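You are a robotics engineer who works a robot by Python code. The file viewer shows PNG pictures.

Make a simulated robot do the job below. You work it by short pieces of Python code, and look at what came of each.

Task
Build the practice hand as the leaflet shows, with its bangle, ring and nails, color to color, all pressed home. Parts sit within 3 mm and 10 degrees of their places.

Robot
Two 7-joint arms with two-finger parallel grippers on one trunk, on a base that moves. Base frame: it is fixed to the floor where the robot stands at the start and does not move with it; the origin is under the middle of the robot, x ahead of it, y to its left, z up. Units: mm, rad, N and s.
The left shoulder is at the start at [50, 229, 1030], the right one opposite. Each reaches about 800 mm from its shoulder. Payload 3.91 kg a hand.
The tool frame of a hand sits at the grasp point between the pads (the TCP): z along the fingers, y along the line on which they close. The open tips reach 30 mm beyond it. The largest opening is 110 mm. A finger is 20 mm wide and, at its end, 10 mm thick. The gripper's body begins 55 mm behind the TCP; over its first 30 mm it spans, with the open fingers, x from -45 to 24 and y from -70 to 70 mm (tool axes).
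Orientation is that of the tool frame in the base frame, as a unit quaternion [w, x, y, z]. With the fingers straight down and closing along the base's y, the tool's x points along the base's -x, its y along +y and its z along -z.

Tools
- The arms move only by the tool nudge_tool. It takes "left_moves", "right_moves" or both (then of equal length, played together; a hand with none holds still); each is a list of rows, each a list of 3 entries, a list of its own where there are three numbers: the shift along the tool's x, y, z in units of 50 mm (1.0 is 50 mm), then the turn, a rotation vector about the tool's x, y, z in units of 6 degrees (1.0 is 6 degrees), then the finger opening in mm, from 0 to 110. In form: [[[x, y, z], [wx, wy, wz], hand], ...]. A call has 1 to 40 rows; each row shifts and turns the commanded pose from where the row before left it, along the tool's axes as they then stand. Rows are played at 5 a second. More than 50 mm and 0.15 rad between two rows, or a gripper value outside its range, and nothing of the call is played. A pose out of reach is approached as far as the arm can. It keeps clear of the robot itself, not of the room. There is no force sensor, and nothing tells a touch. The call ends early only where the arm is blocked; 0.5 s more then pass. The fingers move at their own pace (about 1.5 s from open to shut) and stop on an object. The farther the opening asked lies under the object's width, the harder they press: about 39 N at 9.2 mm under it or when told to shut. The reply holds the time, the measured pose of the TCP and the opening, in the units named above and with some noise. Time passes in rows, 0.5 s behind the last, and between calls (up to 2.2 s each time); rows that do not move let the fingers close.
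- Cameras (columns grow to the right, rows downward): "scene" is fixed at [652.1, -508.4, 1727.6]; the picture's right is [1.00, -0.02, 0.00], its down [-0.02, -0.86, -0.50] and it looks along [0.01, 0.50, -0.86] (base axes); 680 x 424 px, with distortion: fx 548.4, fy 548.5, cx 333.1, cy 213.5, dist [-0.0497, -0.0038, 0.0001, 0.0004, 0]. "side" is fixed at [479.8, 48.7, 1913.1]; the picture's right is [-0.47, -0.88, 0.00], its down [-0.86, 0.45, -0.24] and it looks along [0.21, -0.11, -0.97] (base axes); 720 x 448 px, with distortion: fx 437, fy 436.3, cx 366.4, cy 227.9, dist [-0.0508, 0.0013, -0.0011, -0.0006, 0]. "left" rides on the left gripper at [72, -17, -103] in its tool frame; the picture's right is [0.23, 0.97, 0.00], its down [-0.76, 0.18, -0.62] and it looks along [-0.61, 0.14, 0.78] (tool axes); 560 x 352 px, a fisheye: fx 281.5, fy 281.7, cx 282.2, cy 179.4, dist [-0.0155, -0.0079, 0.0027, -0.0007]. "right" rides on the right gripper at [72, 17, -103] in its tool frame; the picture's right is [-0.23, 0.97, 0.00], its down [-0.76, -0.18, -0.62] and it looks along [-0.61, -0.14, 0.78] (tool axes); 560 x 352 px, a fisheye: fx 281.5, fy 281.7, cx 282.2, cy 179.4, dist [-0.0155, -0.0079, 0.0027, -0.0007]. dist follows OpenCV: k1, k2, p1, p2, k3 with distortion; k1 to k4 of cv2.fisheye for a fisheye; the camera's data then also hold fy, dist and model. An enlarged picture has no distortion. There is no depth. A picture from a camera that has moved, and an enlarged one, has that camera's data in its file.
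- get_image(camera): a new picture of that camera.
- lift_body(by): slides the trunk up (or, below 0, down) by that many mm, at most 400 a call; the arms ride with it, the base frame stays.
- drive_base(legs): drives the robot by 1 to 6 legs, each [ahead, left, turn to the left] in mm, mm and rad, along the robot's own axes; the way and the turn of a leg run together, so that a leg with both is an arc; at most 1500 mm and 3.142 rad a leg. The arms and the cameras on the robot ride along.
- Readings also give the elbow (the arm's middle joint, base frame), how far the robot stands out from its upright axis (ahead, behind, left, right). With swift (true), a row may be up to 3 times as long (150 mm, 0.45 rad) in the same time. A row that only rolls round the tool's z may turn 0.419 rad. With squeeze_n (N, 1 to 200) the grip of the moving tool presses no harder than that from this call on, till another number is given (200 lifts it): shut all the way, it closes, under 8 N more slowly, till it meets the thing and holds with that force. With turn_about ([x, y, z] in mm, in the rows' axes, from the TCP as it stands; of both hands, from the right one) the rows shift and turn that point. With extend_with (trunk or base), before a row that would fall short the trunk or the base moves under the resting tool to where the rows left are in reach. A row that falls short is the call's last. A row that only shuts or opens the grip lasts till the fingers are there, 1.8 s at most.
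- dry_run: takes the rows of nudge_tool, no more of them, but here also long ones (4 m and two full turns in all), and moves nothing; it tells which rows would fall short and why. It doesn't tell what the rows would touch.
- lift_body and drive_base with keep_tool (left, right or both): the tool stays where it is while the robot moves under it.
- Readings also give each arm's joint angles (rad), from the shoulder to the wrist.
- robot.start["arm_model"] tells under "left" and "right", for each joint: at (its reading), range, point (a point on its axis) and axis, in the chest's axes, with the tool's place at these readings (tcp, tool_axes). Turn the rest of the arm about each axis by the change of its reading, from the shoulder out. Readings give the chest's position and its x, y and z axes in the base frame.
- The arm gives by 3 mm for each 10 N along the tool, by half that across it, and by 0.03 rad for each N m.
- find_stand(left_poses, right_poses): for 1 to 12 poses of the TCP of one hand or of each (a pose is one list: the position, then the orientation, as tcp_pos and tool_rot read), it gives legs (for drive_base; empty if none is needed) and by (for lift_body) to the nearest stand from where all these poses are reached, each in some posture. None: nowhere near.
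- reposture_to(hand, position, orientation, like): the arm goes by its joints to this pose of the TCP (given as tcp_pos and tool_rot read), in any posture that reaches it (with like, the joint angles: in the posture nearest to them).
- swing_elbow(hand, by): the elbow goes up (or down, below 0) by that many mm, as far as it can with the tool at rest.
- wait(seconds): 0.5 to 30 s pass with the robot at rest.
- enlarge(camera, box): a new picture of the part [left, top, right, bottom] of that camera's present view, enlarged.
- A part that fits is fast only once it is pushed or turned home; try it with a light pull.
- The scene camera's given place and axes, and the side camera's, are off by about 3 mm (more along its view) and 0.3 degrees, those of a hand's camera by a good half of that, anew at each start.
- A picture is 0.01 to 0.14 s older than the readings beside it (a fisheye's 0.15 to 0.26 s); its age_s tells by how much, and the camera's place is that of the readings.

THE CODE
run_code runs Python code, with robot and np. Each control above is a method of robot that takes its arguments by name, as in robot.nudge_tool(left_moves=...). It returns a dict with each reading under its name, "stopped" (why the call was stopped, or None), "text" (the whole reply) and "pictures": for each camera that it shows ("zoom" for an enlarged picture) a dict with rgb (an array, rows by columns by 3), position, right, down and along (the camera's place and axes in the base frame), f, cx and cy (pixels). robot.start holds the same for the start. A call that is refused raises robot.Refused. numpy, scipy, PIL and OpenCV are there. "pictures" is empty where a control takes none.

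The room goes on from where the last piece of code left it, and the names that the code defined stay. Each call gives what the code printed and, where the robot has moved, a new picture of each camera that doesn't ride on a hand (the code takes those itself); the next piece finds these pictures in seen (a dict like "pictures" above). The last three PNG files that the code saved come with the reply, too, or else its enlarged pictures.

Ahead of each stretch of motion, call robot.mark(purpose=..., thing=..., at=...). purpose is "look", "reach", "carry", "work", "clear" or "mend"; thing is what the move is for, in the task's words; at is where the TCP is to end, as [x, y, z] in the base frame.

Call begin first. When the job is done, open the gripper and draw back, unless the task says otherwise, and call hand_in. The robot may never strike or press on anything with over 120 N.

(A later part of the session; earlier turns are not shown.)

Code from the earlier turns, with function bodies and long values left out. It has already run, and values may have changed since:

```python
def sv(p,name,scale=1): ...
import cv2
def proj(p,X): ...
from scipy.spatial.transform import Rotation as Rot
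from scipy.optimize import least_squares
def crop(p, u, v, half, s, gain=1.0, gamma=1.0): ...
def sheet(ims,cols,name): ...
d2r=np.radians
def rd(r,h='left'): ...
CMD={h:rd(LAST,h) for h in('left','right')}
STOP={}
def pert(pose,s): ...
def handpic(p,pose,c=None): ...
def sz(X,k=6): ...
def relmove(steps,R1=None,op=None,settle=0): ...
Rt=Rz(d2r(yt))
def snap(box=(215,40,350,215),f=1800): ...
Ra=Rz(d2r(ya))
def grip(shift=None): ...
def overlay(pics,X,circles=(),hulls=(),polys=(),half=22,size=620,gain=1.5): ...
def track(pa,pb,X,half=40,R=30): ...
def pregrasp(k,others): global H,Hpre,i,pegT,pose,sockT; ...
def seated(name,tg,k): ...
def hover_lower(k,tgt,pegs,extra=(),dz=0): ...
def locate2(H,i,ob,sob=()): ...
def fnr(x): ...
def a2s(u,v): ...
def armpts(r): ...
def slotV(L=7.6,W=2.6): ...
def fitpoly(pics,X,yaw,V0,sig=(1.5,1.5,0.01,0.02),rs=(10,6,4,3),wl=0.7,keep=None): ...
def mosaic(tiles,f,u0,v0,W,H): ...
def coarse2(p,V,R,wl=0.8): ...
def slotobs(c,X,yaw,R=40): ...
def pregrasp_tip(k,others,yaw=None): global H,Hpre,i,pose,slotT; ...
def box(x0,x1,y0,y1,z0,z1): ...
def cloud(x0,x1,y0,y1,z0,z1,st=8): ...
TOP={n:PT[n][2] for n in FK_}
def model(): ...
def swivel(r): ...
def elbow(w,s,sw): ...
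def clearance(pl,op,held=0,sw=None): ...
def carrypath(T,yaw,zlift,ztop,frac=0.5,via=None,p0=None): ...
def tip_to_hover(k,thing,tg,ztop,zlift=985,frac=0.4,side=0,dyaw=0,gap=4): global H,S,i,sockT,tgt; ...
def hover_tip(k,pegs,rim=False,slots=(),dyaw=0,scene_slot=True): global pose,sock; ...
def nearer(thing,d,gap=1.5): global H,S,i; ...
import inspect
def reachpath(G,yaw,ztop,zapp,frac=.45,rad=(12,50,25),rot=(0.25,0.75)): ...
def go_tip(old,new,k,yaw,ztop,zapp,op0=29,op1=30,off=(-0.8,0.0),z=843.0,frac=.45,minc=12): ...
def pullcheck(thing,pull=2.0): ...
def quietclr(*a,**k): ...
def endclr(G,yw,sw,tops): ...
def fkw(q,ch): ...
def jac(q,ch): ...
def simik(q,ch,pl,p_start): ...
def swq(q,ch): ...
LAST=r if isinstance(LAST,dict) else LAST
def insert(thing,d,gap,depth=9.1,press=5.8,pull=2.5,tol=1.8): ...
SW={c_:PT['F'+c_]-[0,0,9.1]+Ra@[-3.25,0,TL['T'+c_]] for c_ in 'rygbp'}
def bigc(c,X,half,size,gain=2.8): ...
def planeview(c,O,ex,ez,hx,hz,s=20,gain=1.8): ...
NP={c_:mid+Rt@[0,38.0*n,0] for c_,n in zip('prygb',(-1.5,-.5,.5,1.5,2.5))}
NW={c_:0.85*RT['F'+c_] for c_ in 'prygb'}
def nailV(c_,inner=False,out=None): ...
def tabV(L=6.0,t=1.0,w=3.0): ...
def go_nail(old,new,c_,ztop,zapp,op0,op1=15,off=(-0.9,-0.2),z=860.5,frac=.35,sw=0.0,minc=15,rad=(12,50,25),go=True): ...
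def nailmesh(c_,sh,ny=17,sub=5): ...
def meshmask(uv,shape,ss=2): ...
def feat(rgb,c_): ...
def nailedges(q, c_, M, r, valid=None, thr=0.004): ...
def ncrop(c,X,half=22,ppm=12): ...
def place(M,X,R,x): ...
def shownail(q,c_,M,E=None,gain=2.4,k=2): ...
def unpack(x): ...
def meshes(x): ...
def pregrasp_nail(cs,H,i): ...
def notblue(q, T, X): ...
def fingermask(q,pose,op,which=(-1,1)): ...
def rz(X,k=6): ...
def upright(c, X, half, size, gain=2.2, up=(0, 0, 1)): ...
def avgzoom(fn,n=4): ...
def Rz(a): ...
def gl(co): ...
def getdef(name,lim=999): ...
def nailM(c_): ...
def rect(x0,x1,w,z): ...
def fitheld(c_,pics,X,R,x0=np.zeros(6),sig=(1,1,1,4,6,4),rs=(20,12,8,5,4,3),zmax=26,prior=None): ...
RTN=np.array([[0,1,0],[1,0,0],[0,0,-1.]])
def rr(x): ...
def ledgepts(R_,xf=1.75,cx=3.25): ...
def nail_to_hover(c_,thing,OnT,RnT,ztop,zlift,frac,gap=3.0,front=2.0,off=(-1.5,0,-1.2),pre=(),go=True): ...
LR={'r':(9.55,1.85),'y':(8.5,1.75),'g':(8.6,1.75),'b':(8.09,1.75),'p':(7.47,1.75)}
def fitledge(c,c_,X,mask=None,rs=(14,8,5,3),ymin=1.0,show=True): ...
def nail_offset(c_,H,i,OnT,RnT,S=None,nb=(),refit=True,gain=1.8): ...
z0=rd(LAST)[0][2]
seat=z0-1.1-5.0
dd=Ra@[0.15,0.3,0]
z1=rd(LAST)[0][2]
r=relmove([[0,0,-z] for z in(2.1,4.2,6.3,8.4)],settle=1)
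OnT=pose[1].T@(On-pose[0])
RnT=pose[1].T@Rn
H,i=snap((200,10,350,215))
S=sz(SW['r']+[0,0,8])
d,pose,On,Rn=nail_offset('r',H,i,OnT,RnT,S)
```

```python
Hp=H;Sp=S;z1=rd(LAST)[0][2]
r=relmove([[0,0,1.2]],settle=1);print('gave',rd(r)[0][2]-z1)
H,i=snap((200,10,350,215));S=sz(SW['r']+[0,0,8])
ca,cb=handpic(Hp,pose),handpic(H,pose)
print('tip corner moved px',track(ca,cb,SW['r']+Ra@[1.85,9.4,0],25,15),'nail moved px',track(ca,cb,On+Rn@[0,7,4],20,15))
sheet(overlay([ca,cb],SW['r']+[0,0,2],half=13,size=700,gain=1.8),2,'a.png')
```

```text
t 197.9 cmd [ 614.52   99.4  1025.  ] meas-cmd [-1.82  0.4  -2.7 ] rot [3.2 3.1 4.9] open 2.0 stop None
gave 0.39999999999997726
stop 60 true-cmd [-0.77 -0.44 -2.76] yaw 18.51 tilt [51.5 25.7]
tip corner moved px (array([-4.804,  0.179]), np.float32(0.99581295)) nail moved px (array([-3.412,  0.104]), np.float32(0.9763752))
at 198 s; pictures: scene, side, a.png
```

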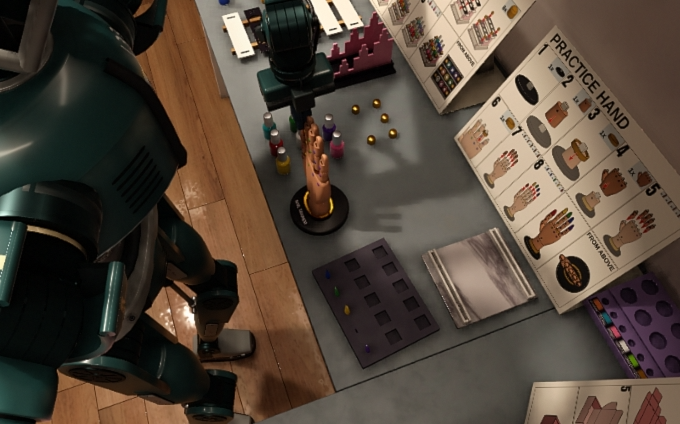

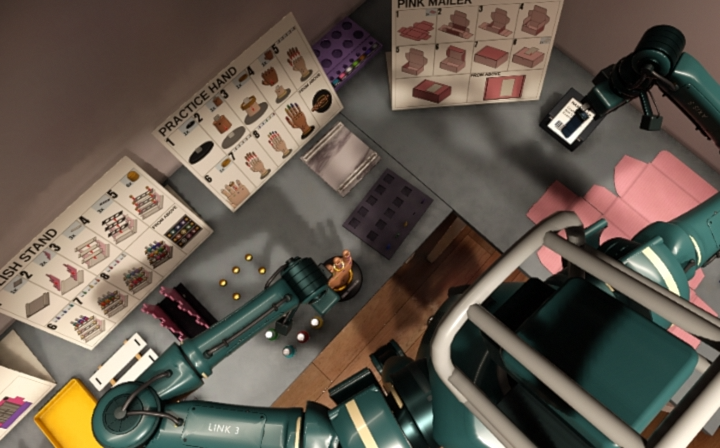

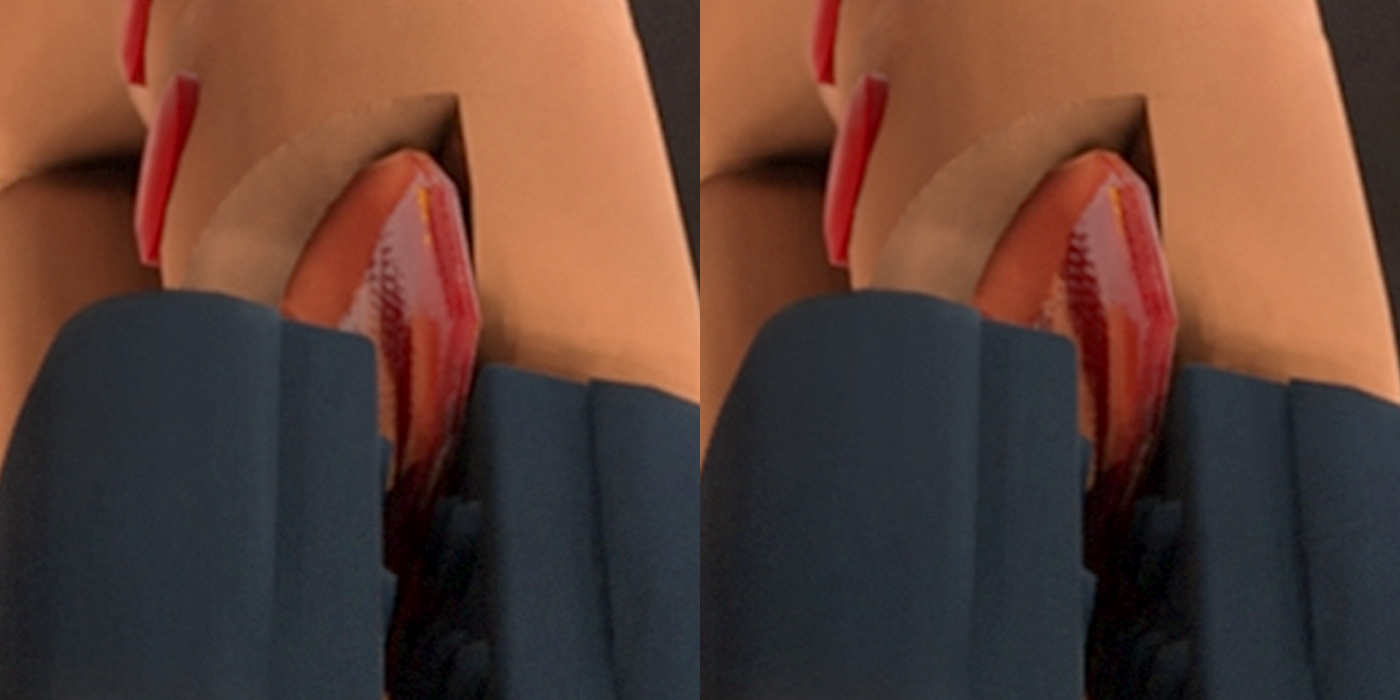

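```python
TOP['Fr']=1002.0;print(swivel(LAST))
for sw in(0.1,0.2): go_nail('red nail','blue nail','b',1090,1005,15,frac=.62,sw=sw,go=False)
```

```text
0.21016820930289476
clearance {'camera': (45, [652, -106, 860]), 'body': (30, [615, 99, 1026]), 'fingers': (-5, [615, 99, 1026]), 'forearm': (25, [652, -106, 860]), 'upper': (117, [652, -106, 860]), 'elbow': (95, [652, -106, 860])}
[615, 99, 1031] [615, 99, 1046] [615, 99, 1070] [618, 82, 1089] [625, 42, 1088] [632, 2, 1085] [639, -35, 1072] [644, -66, 1046] [649, -94, 1017] [652, -106, 979] [652, -106, 939] [652, -106, 905] [652, -106, 881] [652, -106, 866] [652, -106, 860]
clearance {'camera': (45, [652, -106, 860]), 'body': (30, [615, 99, 1026]), 'fingers': (-5, [615, 99, 1026]), 'forearm': (33, [652, -106, 860]), 'upper': (130, [652, -106, 860]), 'elbow': (107, [652, -106, 860])}
[615, 99, 1031] [615, 99, 1046] [615, 99, 1070] [618, 82, 1089] [625, 42, 1088] [632, 2, 1085] [639, -35, 1072] [644, -66, 1046] [649, -94, 1017] [652, -106, 979] [652, -106, 939] [652, -106, 905] [652, -106, 881] [652, -106, 866] [652, -106, 860]
at 198 s; pictures: none, as the robot has not moved
```

```python
def pregrasp_nail(cs,H,i,lean=None):
    x=np.zeros(6);c0=handpic(H,STOP[i]);qs={c_:ncrop(c0,NP[c_]+[0,0,15],20) for c_ in cs};n=len(cs)
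    x=np.zeros(6+n);cam=lambda q,x:handpic(q,pert(STOP[i],x[:6]));l0=np.array([2.6 if lean is None else lean.get(c_,2.6) for c_ in cs])
    Mw=lambda j,x:place(nailM(cs[j]),NP[cs[j]],Rt,np.array([0.07*(l0[j]+x[6+j]-2.6),0,0,-.4,l0[j]+x[6+j],0]))
    for r_ in(22,14,8,4,3):
        Es=[]
        for j,c_ in enumerate(cs): q=cam(qs[c_],x);Es.append((nailedges if r_>5 else edges2)(q,c_,Mw(j,x),r_))
        def rr(x): return np.concatenate([x/([.9,.9,.5,2,2,2]+[2.]*n)]+[((proj(cam(qs[cs[j]],x),Mw(j,x).reshape(-1,3)[E[0]])-E[1])*E[2]).sum(1)/5 for j,E in enumerate(Es)])
        x=least_squares(rr,x,loss='soft_l1',f_scale=.5,max_nfev=8).x
    pose=pert(STOP[i],x[:6]);l=l0[0]+x[6];O=NP[cs[0]]+Rt@[0.07*(l-2.6),0,0];nT=pose[1].T@(O-pose[0]);g=pose[1].T@(O+Rt@[20*np.sin(d2r(l)),0,20]-pose[0])
    print('fix',np.round(x,2),'foot in tool',np.round(nT,2),'grip point',np.round(g,2),'lean %.1f'%l,'true-cmd',np.round(pose[0]-CMD['left'][0],2))
    sheet([shownail(cam(qs[c_],x),c_,Mw(j,x),Es[j],k=1) for j,c_ in enumerate(cs)],2,'a.png');return pose,nT,g
r=go_nail('red nail','blue nail','b',1090,1005,15,frac=.62,sw=0.1,off=(-1.1,-0.3),z=860.0);print(swivel(r))
H,i=snap((215,40,350,225));pose,nT,g=pregrasp_nail('b',H,i)
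S=sz(SW['r']+[0,0,12]);sv(crop(S,340,212,(110,150),3.0,gain=1.4,gamma=0.8),'b.png')
```

```text
clearance {'camera': (45, [652, -106, 861]), 'body': (30, [615, 99, 1026]), 'fingers': (-5, [615, 99, 1026]), 'forearm': (24, [652, -106, 860]), 'upper': (117, [652, -106, 860]), 'elbow': (95, [652, -106, 860])}
[615, 99, 1031] [615, 99, 1046] [615, 99, 1070] [618, 81, 1089] [625, 42, 1088] [632, 2, 1085] [639, -35, 1071] [645, -66, 1046] [650, -94, 1017] [652, -106, 979] [652, -106, 939] [652, -106, 905] [652, -106, 881] [652, -106, 866] [652, -106, 860]
t 202.3 cmd [ 651.74 -105.76  860.  ] meas-cmd [-1.34 -0.24 -2.3 ] rot [-1.7  1.1 -4.1] open 14.6 stop None
0.25050488701584434
stop 61 true-cmd [-1.12  0.06 -2.41] yaw 25.20 tilt [-1.2 -1.6]
fix [-0.02 -0.29  0.07  0.06  0.01  0.09  1.46] foot in tool [-0.04 -0.06 47.65] grip point [-0.05  1.32 27.65] lean 4.1 true-cmd [-1.13 -0.23 -2.35]
at 202 s; pictures: scene, side, a.png, b.png
```

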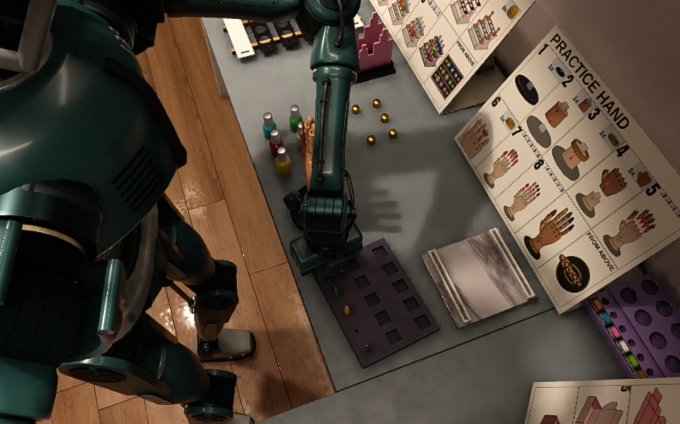

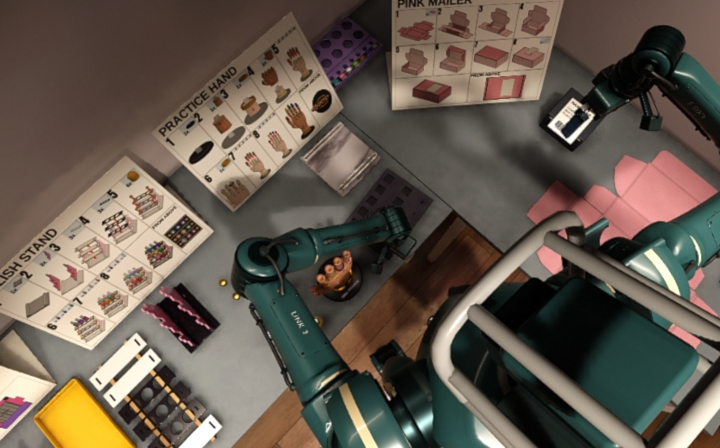

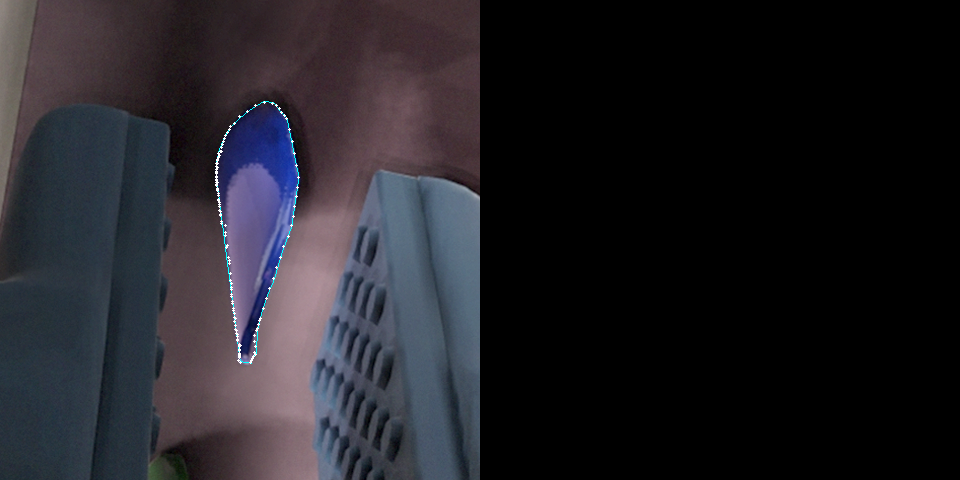

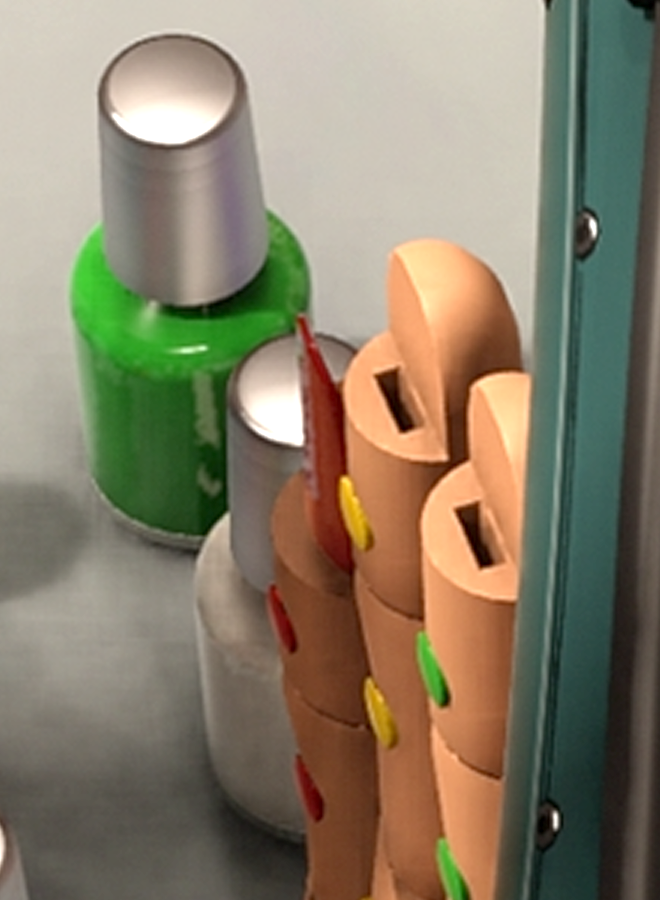

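```python
shf=pose[1]@[0,0.9,-0.7];robot.mark(purpose='reach',thing='blue nail',at=list(map(float,CMD['left'][0]+shf)))
z0=rd(LAST)[0][2];r=grip(shf);print('rose',rd(r)[0][2]-z0)
def heldfit(c_,H,i,O0,lean0=3.3,sig=(.5,.5,.8,1.2,3,1.5),rs=(12,8,5,4,3),name='a.png'):
    P_=STOP[i];c=handpic(H,P_);R0_=P_[1]@RTN;X0=P_[0]+P_[1]@O0
    q=ncrop(c,X0+[0,0,12],18);m=cv2.dilate(fingermask(q,P_,2.0,(-1,)),np.ones((5,5)))
    xh,On,Rn,ims=fitheld(c_,[(q,m,2.0)],X0,R0_,x0=[0,0,0,0,lean0,0],sig=sig,rs=rs);sheet(ims,1,name)
    OnT=P_[1].T@(On-P_[0]);print('foot in tool',np.round(OnT,2));return OnT,P_[1].T@Rn,xh
H,i=snap((215,40,350,225));OnT,RnT,xh=heldfit('b',H,i,[0,0.35,47.65+rd(r)[0][2]-z0])
```

```text
t 203.5 cmd [ 652.56 -105.38  860.7 ] meas-cmd [-0.06  0.58 -1.7 ] rot [-2.3  3.8  1.4] open 2.1 stop None
rose 1.2999999999999545
stop 62 true-cmd [-0.33  0.67 -1.46] yaw 25.53 tilt [-2.3 -1.8]
pose [ 0.23 -0.    0.11  0.05  4.74 -0.86] sd [0.21 0.34 0.69 0.91 0.41 1.73] n [27]
foot in tool [ 0.03 -1.08 48.77]
at 204 s; pictures: scene, side, a.png
```

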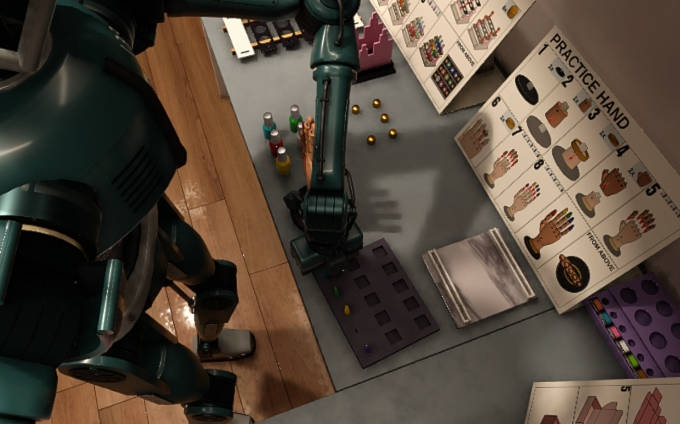

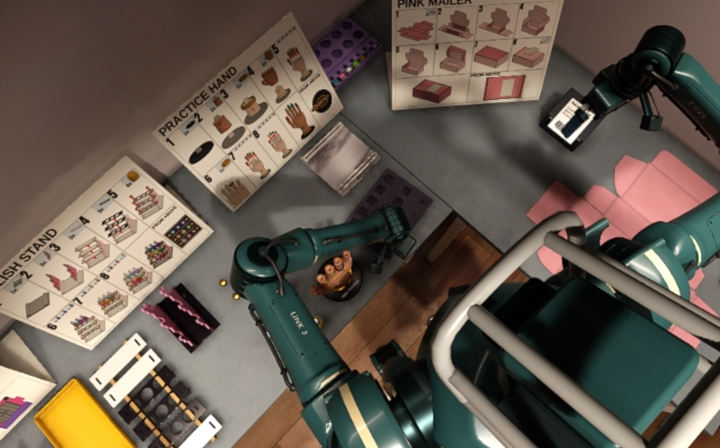

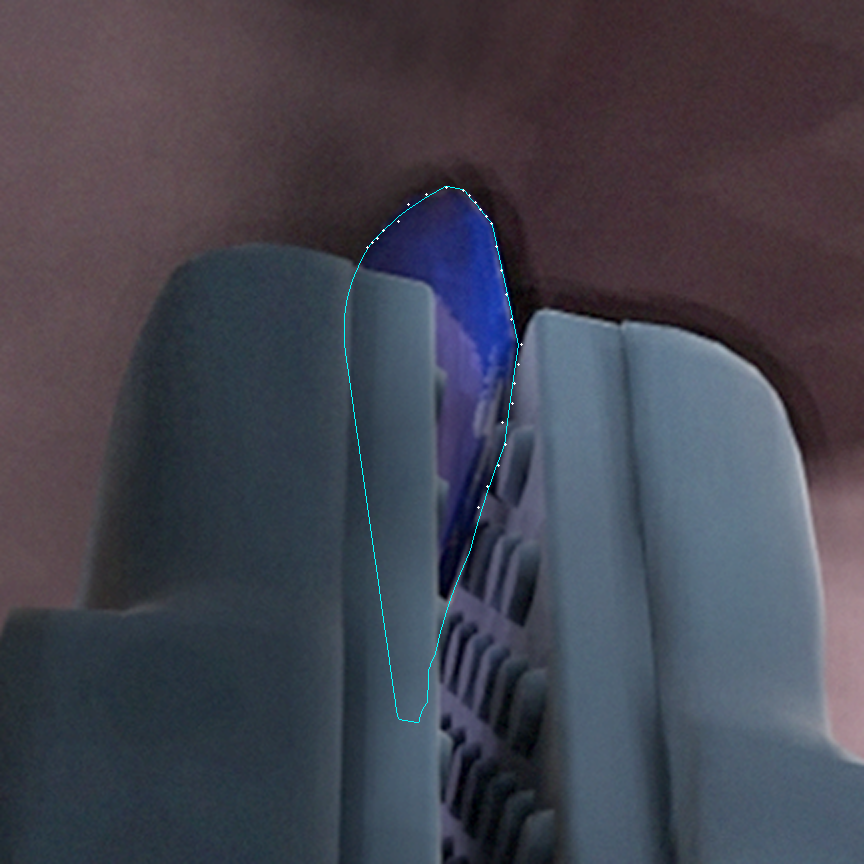

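```python
OnT=np.array([0,-0.85,49.3]);RnT=RTN@Rot.from_rotvec(np.radians([0,3.8,0])).as_matrix()
r=nail_to_hover('b','blue nail',OnT,RnT,1106,1020,0.55,gap=3.5,front=1.8)
H,i=snap((200,10,350,215));S=sz(SW['b']+[0,0,8])
OnT,RnT,xh=heldfit('b',H,i,[0,0.45,49.3],3.8,sig=(.4,.4,.6,1.0,3,1.2),name='b.png')
d,pose,On,Rn=nail_offset('b',H,i,OnT,RnT,S,nb='gy',refit=False)
```

```text
[653, -105, 866] [653, -105, 880] [653, -105, 902] [653, -105, 932] [653, -105, 971] [652, -102, 1012] [650, -82, 1047] [646, -56, 1078] [642, -25, 1100] [639, 5, 1106] [636, 26, 1103] [636, 28, 1089] [636, 28, 1084]
clearance {'camera': (45, [653, -105, 863]), 'body': (53, [653, -105, 862]), 'fingers': (41, [643, -33, 1095]), 'forearm': (37, [653, -105, 862]), 'upper': (137, [653, -105, 862]), 'elbow': (113, [653, -105, 862]), 'held': (25, [642, -25, 1100])}
t 207.0 cmd [ 635.72   28.17 1084.28] meas-cmd [-1.42  0.63 -0.58] rot [-3.8  1.2  4.7] open 2.1 stop None
stop 63 true-cmd [-1.3   1.56 -0.48] yaw 18.49 tilt [61.  18.1]
pose [-0.1   0.02 -0.06 -0.72  3.03 -0.96] sd [0.2  0.3  0.53 1.1  0.44 1.78] n [26]
foot in tool [-0.22 -0.71 49.33]
hand fix [-0.23 -0.22 -0.13 -0.15 -1.86 -0.17] res [ 0.2  0.2 -0.  -0.1 -0.6 -0.1  0.3  0. ]
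ledge [-0.01 -0.05  0.  ]
hand fix [-0.2  -0.22 -0.2  -0.18 -1.78 -0.07] res [ 0.2  0.2 -0.  -0.1 -0.7  0.   0.2  0.1  0.1 -0.2]
to go (X,Y,z) [ 1.23 -0.87 -4.  ] lean [-0.9 -0.7 -0.7] true-cmd [-1.01  1.75 -0.68]
at 207 s; pictures: scene, side, b.png, a.png
```

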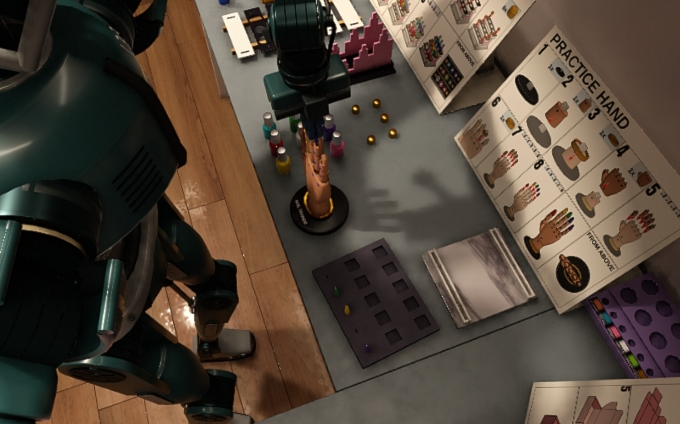

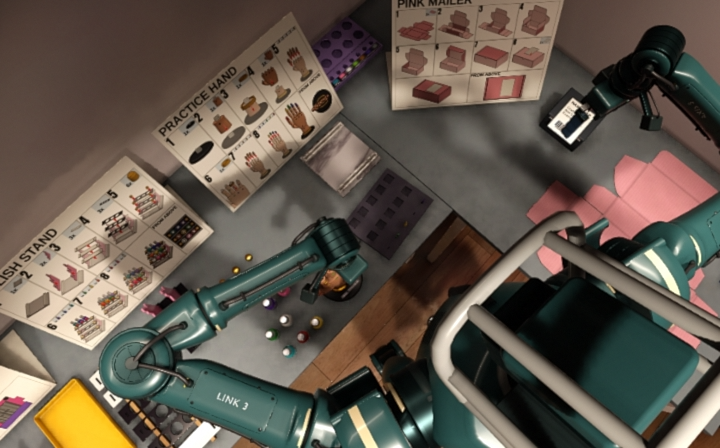

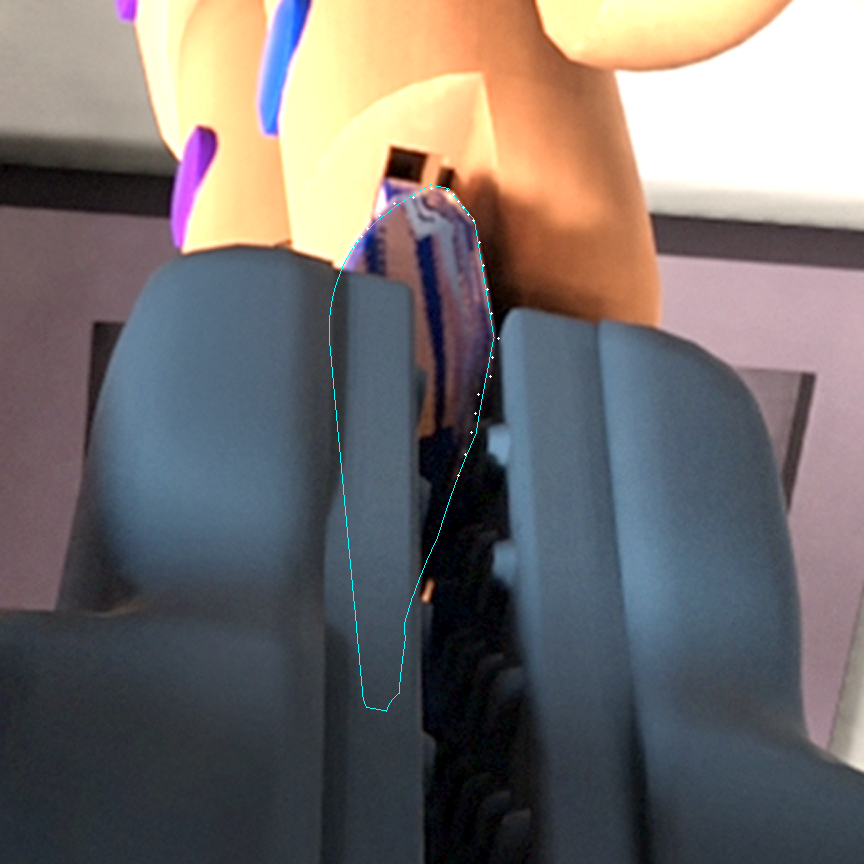

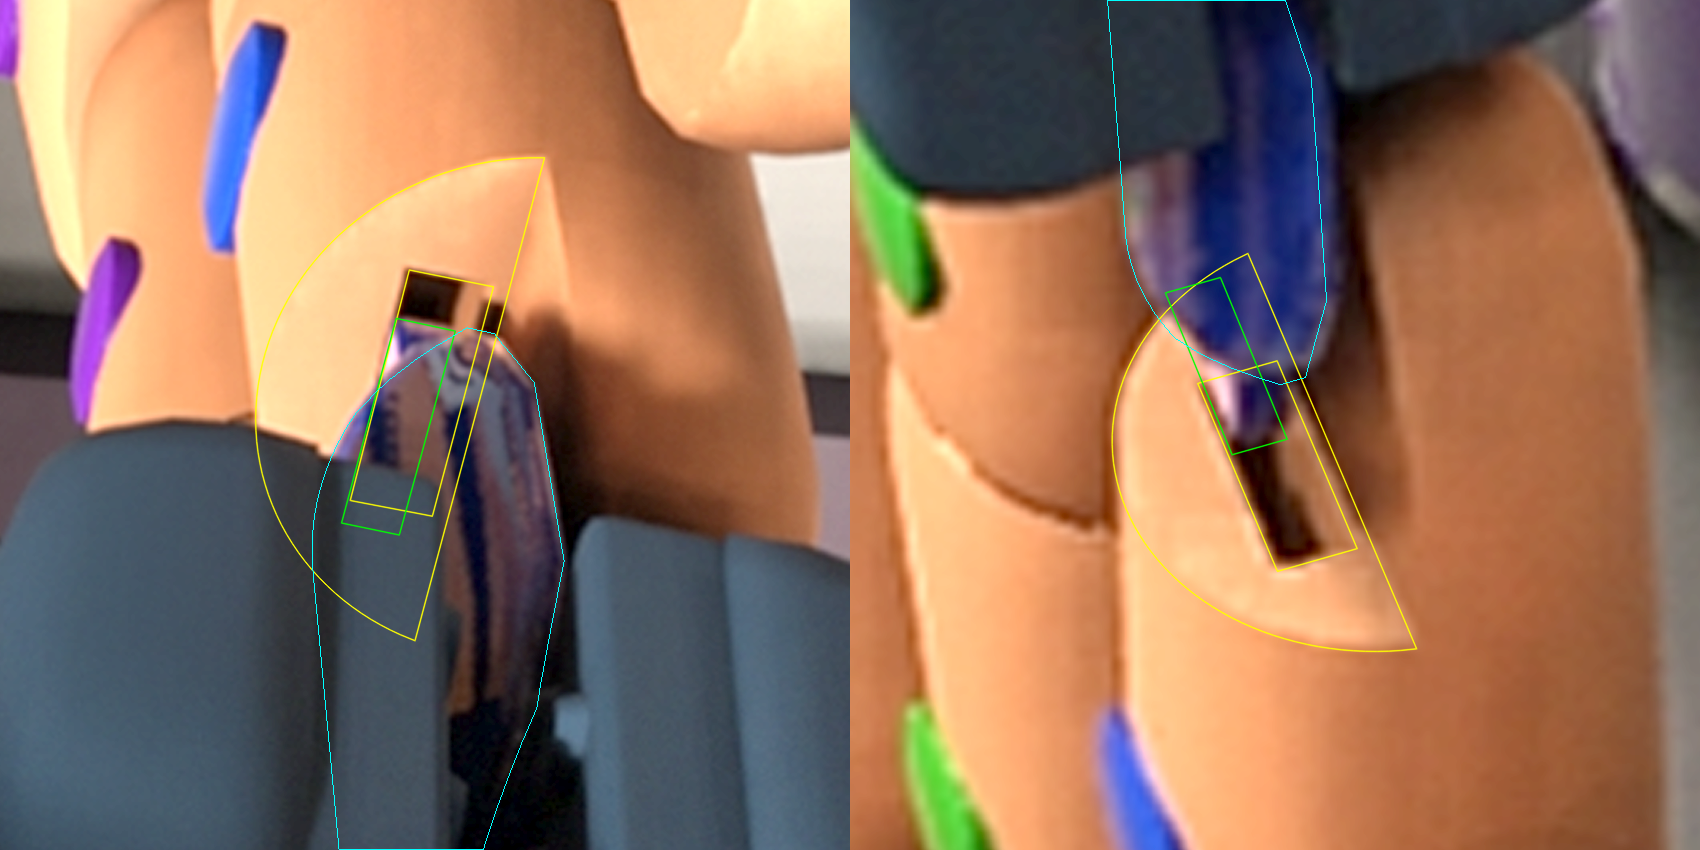

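```python
def nail_near(c_,thing,dv,nb=()):
    global H,i,S,d,pose,On,Rn
    st=Ra@np.array(dv,float);robot.mark(purpose='carry',thing=thing,at=list(map(float,CMD['left'][0]+st)))
    relmove([st*[.6,.6,.45],st*[1,1,.85],st],settle=2)
    H,i=snap((200,10,350,215));S=sz(SW[c_]+[0,0,8]);d,pose,On,Rn=nail_offset(c_,H,i,OnT,RnT,S,nb=nb,refit=False)
OnT=pose[1].T@(On+Ra@[-0.05,0.15,0.35]-pose[0])
nail_near('b','blue nail',[1.15,-0.95,-2.9],'gy')
```

```text
t 208.1 cmd [ 637.11   27.63 1081.38] meas-cmd [-0.01  0.37 -0.18] rot [-3.8  1.2  4.7] open 2.1 stop None
stop 64 true-cmd [-0.88  0.95 -0.48] yaw 18.49 tilt [61.  18.1]
hand fix [-0.49 -0.18 -0.32 -0.43 -2.56  0.04] res [ 0.3  0.3  0.  -0.2 -0.6 -0.4  0.2  0.2]
ledge [-0.   -0.09  0.  ]
hand fix [-0.45 -0.17 -0.46 -0.49 -2.45  0.07] res [ 0.3  0.3 -0.  -0.1 -0.7 -0.2  0.1  0.3  0.1 -0.3]
to go (X,Y,z) [ 0.11  0.54 -1.19] lean [-0.9 -0.7 -0.7] true-cmd [-1.02  1.15 -0.94]
at 208 s; pictures: scene, side, a.png
```

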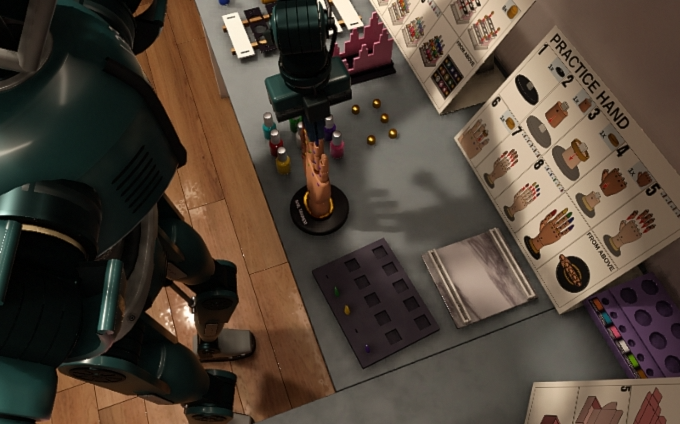

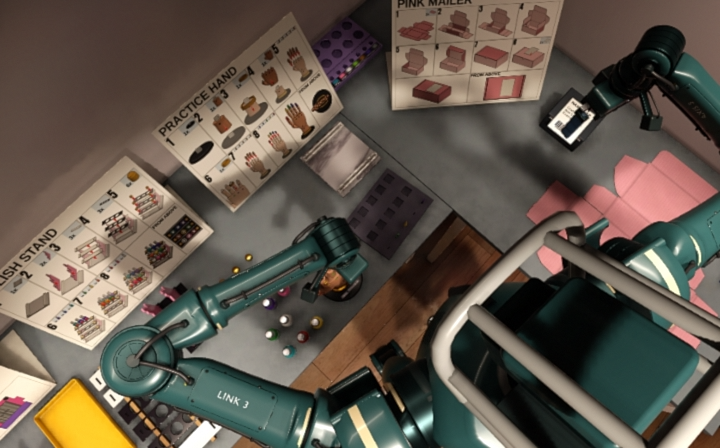

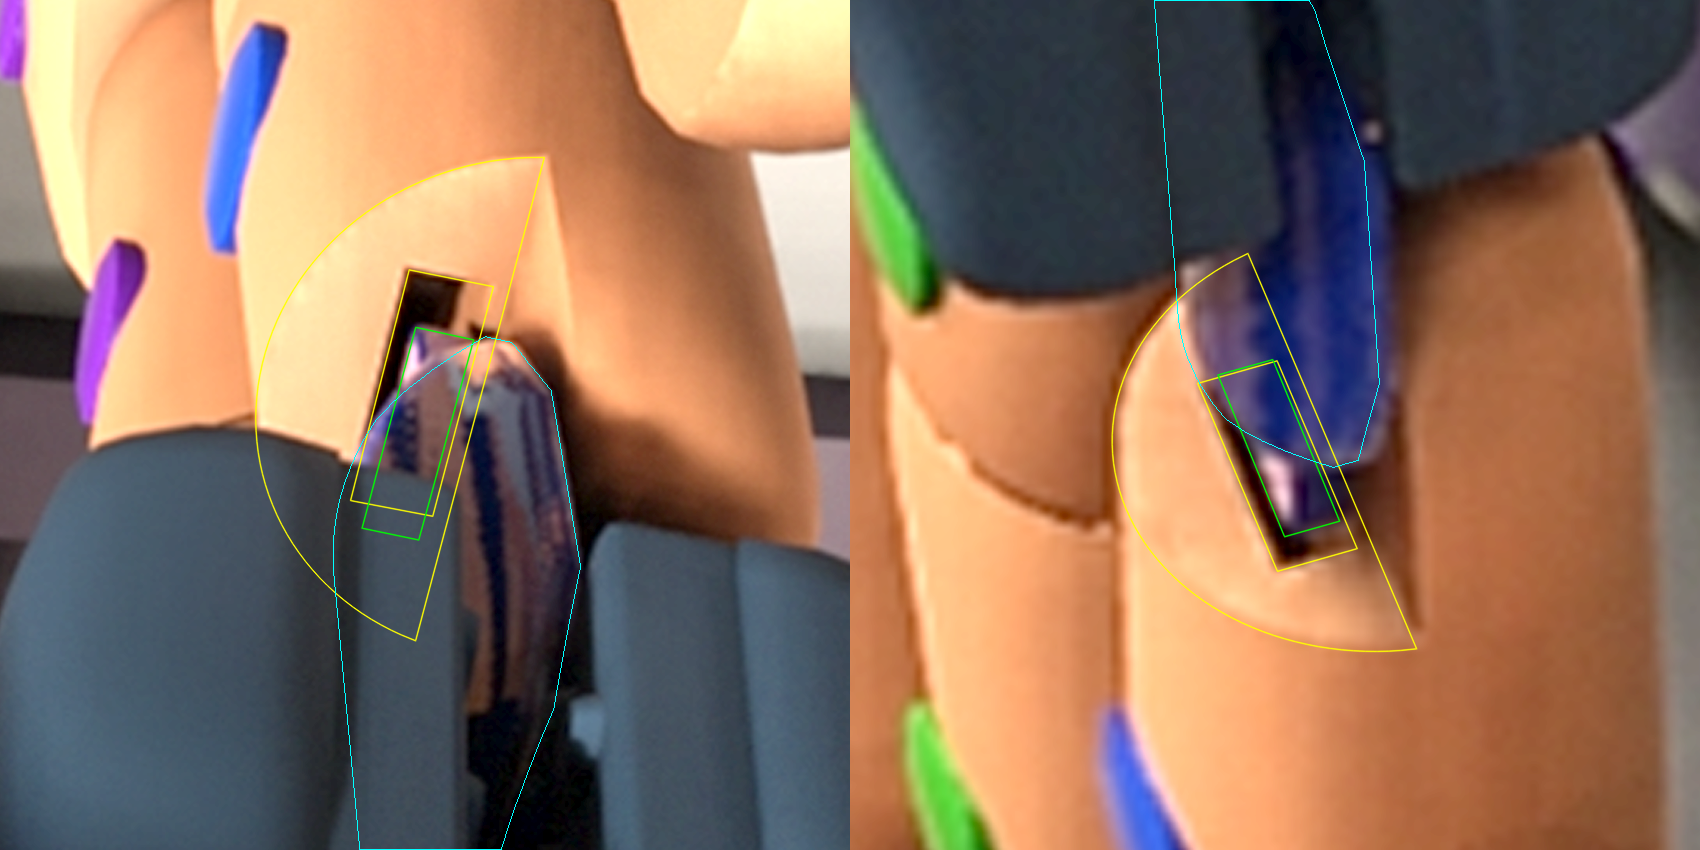

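```python
def nail_in(c_,thing,dxy,gap,nb=(),press=5.6,pull=3.2):
    global H,i,S,d,pose,On,Rn
    z0=rd(LAST)[0][2];seat=z0-gap-5.3;dd=Ra@[dxy[0],dxy[1],0];at=[float(CMD['left'][0][0]+dd[0]),float(CMD['left'][0][1]+dd[1]),float(seat)]
    robot.mark(purpose='carry',thing=thing,at=at)
    r=relmove([dd+[0,0,-z] for z in(gap*.7,gap+1.6,gap+3.6)],settle=1);print('down',round(z0-rd(r)[0][2],2))
    H,i=snap((200,10,350,215));S=sz(SW[c_]+[0,0,8]);d,pose,On,Rn=nail_offset(c_,H,i,OnT,RnT,S,nb=nb,refit=False)
    if d[2]<1.0: print('NOT IN');return False
    robot.mark(purpose='work',thing='press home: '+thing,at=at)
    tot=5.4-d[2]+press-1.0;r=relmove([[0,0,-z] for z in np.linspace(0,tot,5)[1:]],settle=1)
    H,i=snap((200,10,350,215));S=sz(SW[c_]+[0,0,8]);d,pose,On,Rn=nail_offset(c_,H,i,OnT,RnT,S,nb=nb,refit=True)
    if d[2]<4.4: print('NOT HOME');return False
    Hp=H;pp=pose;Op=On+Rn@[0,NW[c_]*.85,4];g=pullcheck(thing,pull)
    H,i=snap((200,10,350,215));S=sz(SW[c_]+[0,0,8]);ca,cb=handpic(Hp,pp),handpic(H,pp)
    print('tip corner moved px',track(ca,cb,SW[c_]+Ra@[1.75,LR[c_][0]-.2,0],20,22),'nail moved px',track(ca,cb,Op,20,22))
    sheet(overlay([ca,cb,S],SW[c_]+[0,0,2],half=13,size=600,gain=1.5),3,'b.png');return g<1.2
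ok=nail_in('b','blue nail',[0.05,0.45],1.3,'gy');print(ok)
```

```text
t 209.2 cmd [ 637.01   28.07 1076.48] meas-cmd [-0.71 -0.17  0.72] rot [-2.2  0.   4.7] open 2.1 stop None
down 4.0
stop 65 true-cmd [-0.68  0.43  0.85] yaw 18.50 tilt [62.5 19.1]
hand fix [-0.6   0.08 -0.12 -1.21 -2.77  0.21] res [ 0.4  0.1 -0.1  0.2 -0.8  0.1  0.3 -0.5]
ledge [0.06 0.03 0.  ]
hand fix [-0.65  0.07 -0.07 -1.21 -2.94 -0.2 ] res [ 0.3  0.1 -0.1  0.2 -0.5  0.   0.5 -0.5 -0.3  0.1]
to go (X,Y,z) [0.07 0.42 1.99] lean [-0.9 -0.9 -0.7] true-cmd [-1.11  0.88  0.78]
t 210.2 cmd [ 637.01   28.07 1068.46] meas-cmd [-1.41 -0.67  5.44] rot [-0.2 -3.9  7.5] open 2.1 stop None
stop 66 true-cmd [-1.27 -0.36  5.43] yaw 18.63 tilt [66.1 21.1]
hand fix [-0.29  0.8  -0.32 -3.11 -2.03 -0.07] res [ 0.3  0.5 -0.3 -0.  -0.5 -0.5  0.6 -0.2]
ledge [ 0.82 -1.92  0.  ]
hand fix [ 0.03  0.58 -3.55 -4.65 -1.   -4.91] res [-0.2 -0.2 -0.1  1.4  0.7  6.2  2.1  1.6 -2.  -7.6]
pose [-0.07  0.01 -0.02 -0.18 -0.63 -0.07] sd [0.12 0.19 0.28 0.68 0.36 0.75] n [26]
to go (X,Y,z) [0.13 0.2  8.9 ] lean [-1.2 -1.6 -0.9] true-cmd [-1.11  0.6   1.89]
t 211.1 cmd [ 637.01   28.07 1077.1 ] meas-cmd [-0.41  1.43 -2.7 ] rot [-1.5  4.5  4.8] open 2.1 stop None
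pulled: gave 0.50
stop 67 true-cmd [-0.31  0.89 -2.3 ] yaw 18.54 tilt [58.2 19.8]
tip corner moved px (array([-0.134, -0.059]), np.float32(0.9920221)) nail moved px (array([-0.04 , -0.118]), np.float32(0.9835013))
True
at 211 s; pictures: scene, side, a.png, b.png
```

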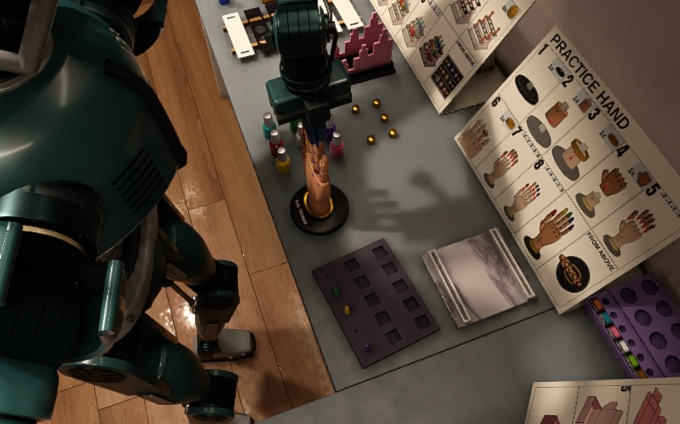

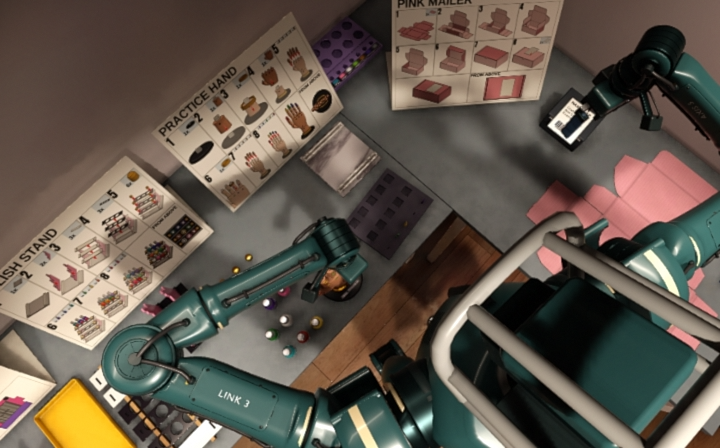

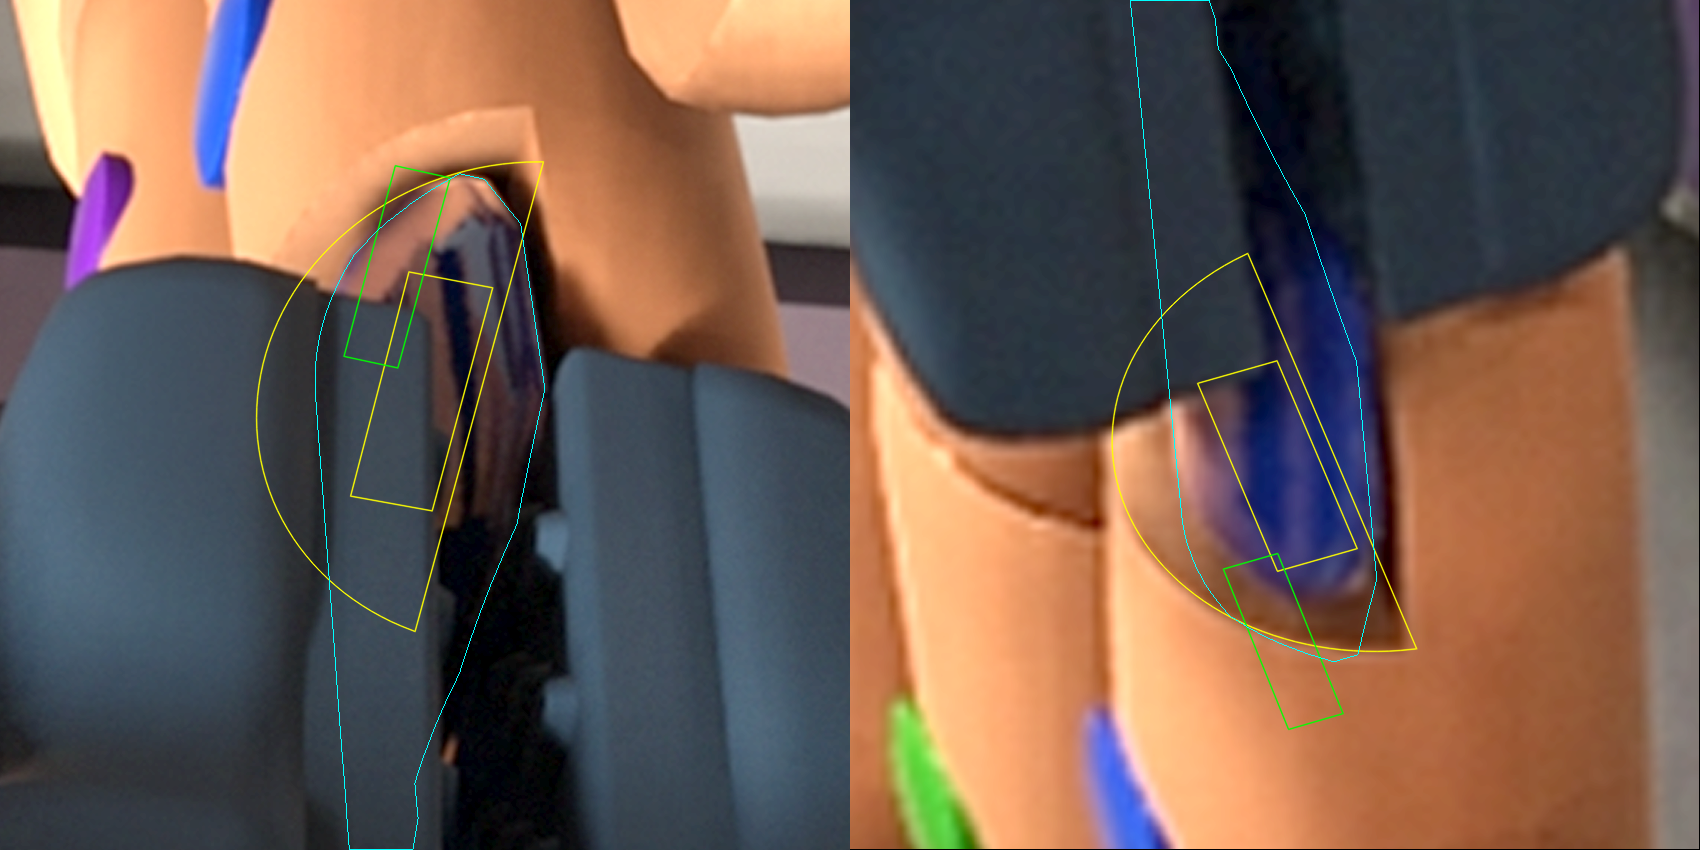

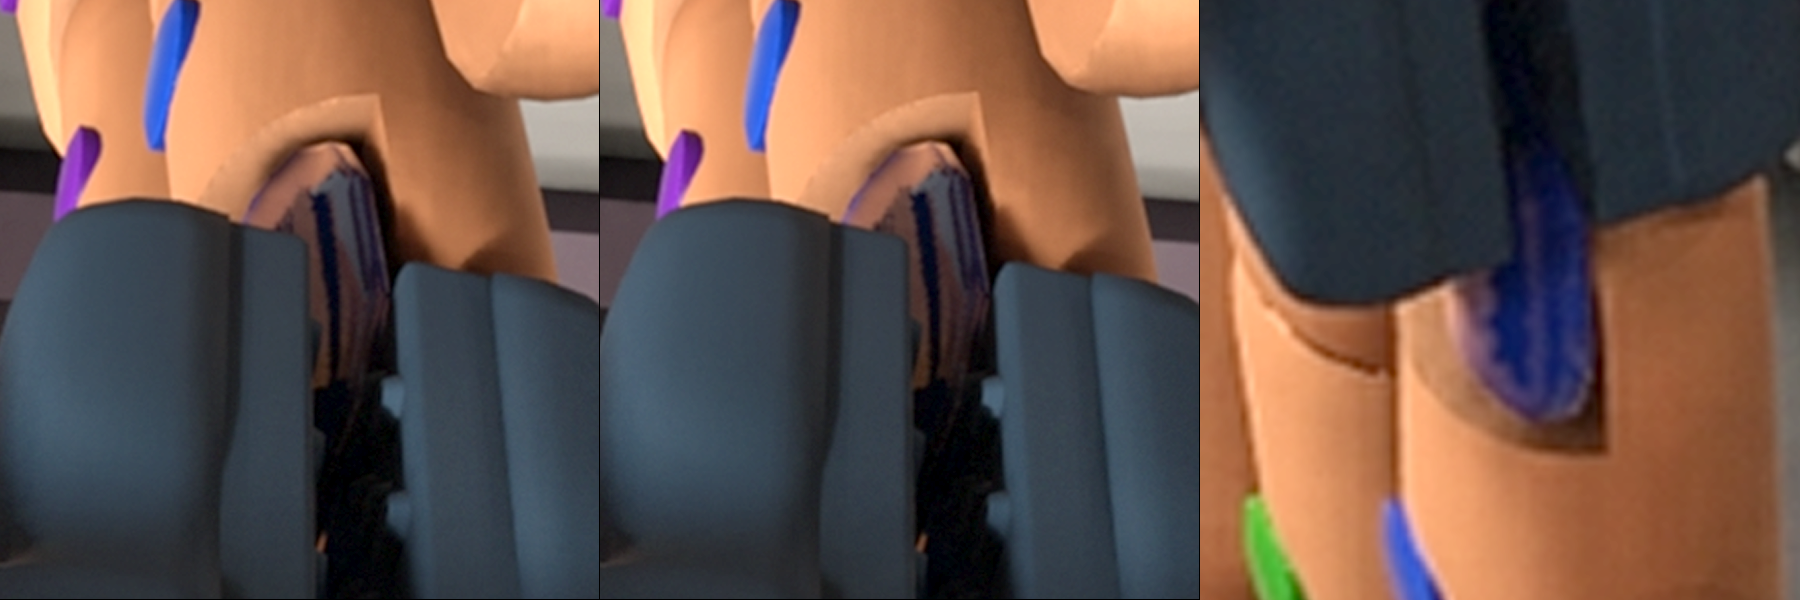

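```python
src=inspect.getsource(fitledge).replace('np.arange(-2,2.01,.1)','np.arange(-LRANGE,LRANGE+.01,.1)');exec(src);LRANGE=0.8
d,pose,On,Rn=nail_offset('b',H,i,OnT,RnT,S,nb='gy',refit=True)
TOP['Fb']=1057.0;print(swivel(LAST))
go_nail('blue nail','green nail','g',1098,985,15,frac=.4,sw=0.12,go=False)
```

```text
hand fix [-0.96 -0.3  -0.61 -0.96 -4.14  0.2 ] res [ 0.5  0.5 -0.1 -0.3 -0.9 -0.8  0.1  0.3]
ledge [ 0.28 -0.1   0.  ]
hand fix [-1.09 -0.35 -0.8  -1.11 -4.6  -1.61] res [ 0.4  0.5  0.1 -0.1  0.  -0.3  0.7  0.5 -1.2 -0.6]
pose [-0.04  0.05 -0.03 -0.14 -0.27 -0.17] sd [0.11 0.19 0.28 0.67 0.34 0.79] n [25]
to go (X,Y,z) [0.26 0.24 5.27] lean [-0.9 -1.  -0.9] true-cmd [-1.16  0.95 -3.09]
0.23668911716117802
clearance {'camera': (60, [668, -140, 863]), 'body': (73, [637, 28, 1078]), 'fingers': (-5, [637, 28, 1078]), 'forearm': (29, [668, -140, 860]), 'upper': (104, [668, -140, 860]), 'elbow': (80, [668, -140, 860])}
[637, 28, 1083] [638, 24, 1096] [642, 1, 1096] [648, -30, 1089] [654, -62, 1067] [659, -90, 1038] [664, -117, 1009] [667, -138, 976] [668, -140, 937] [668, -140, 904] [668, -140, 881] [668, -140, 866] [668, -140, 860]
at 211 s; pictures: a.png
```

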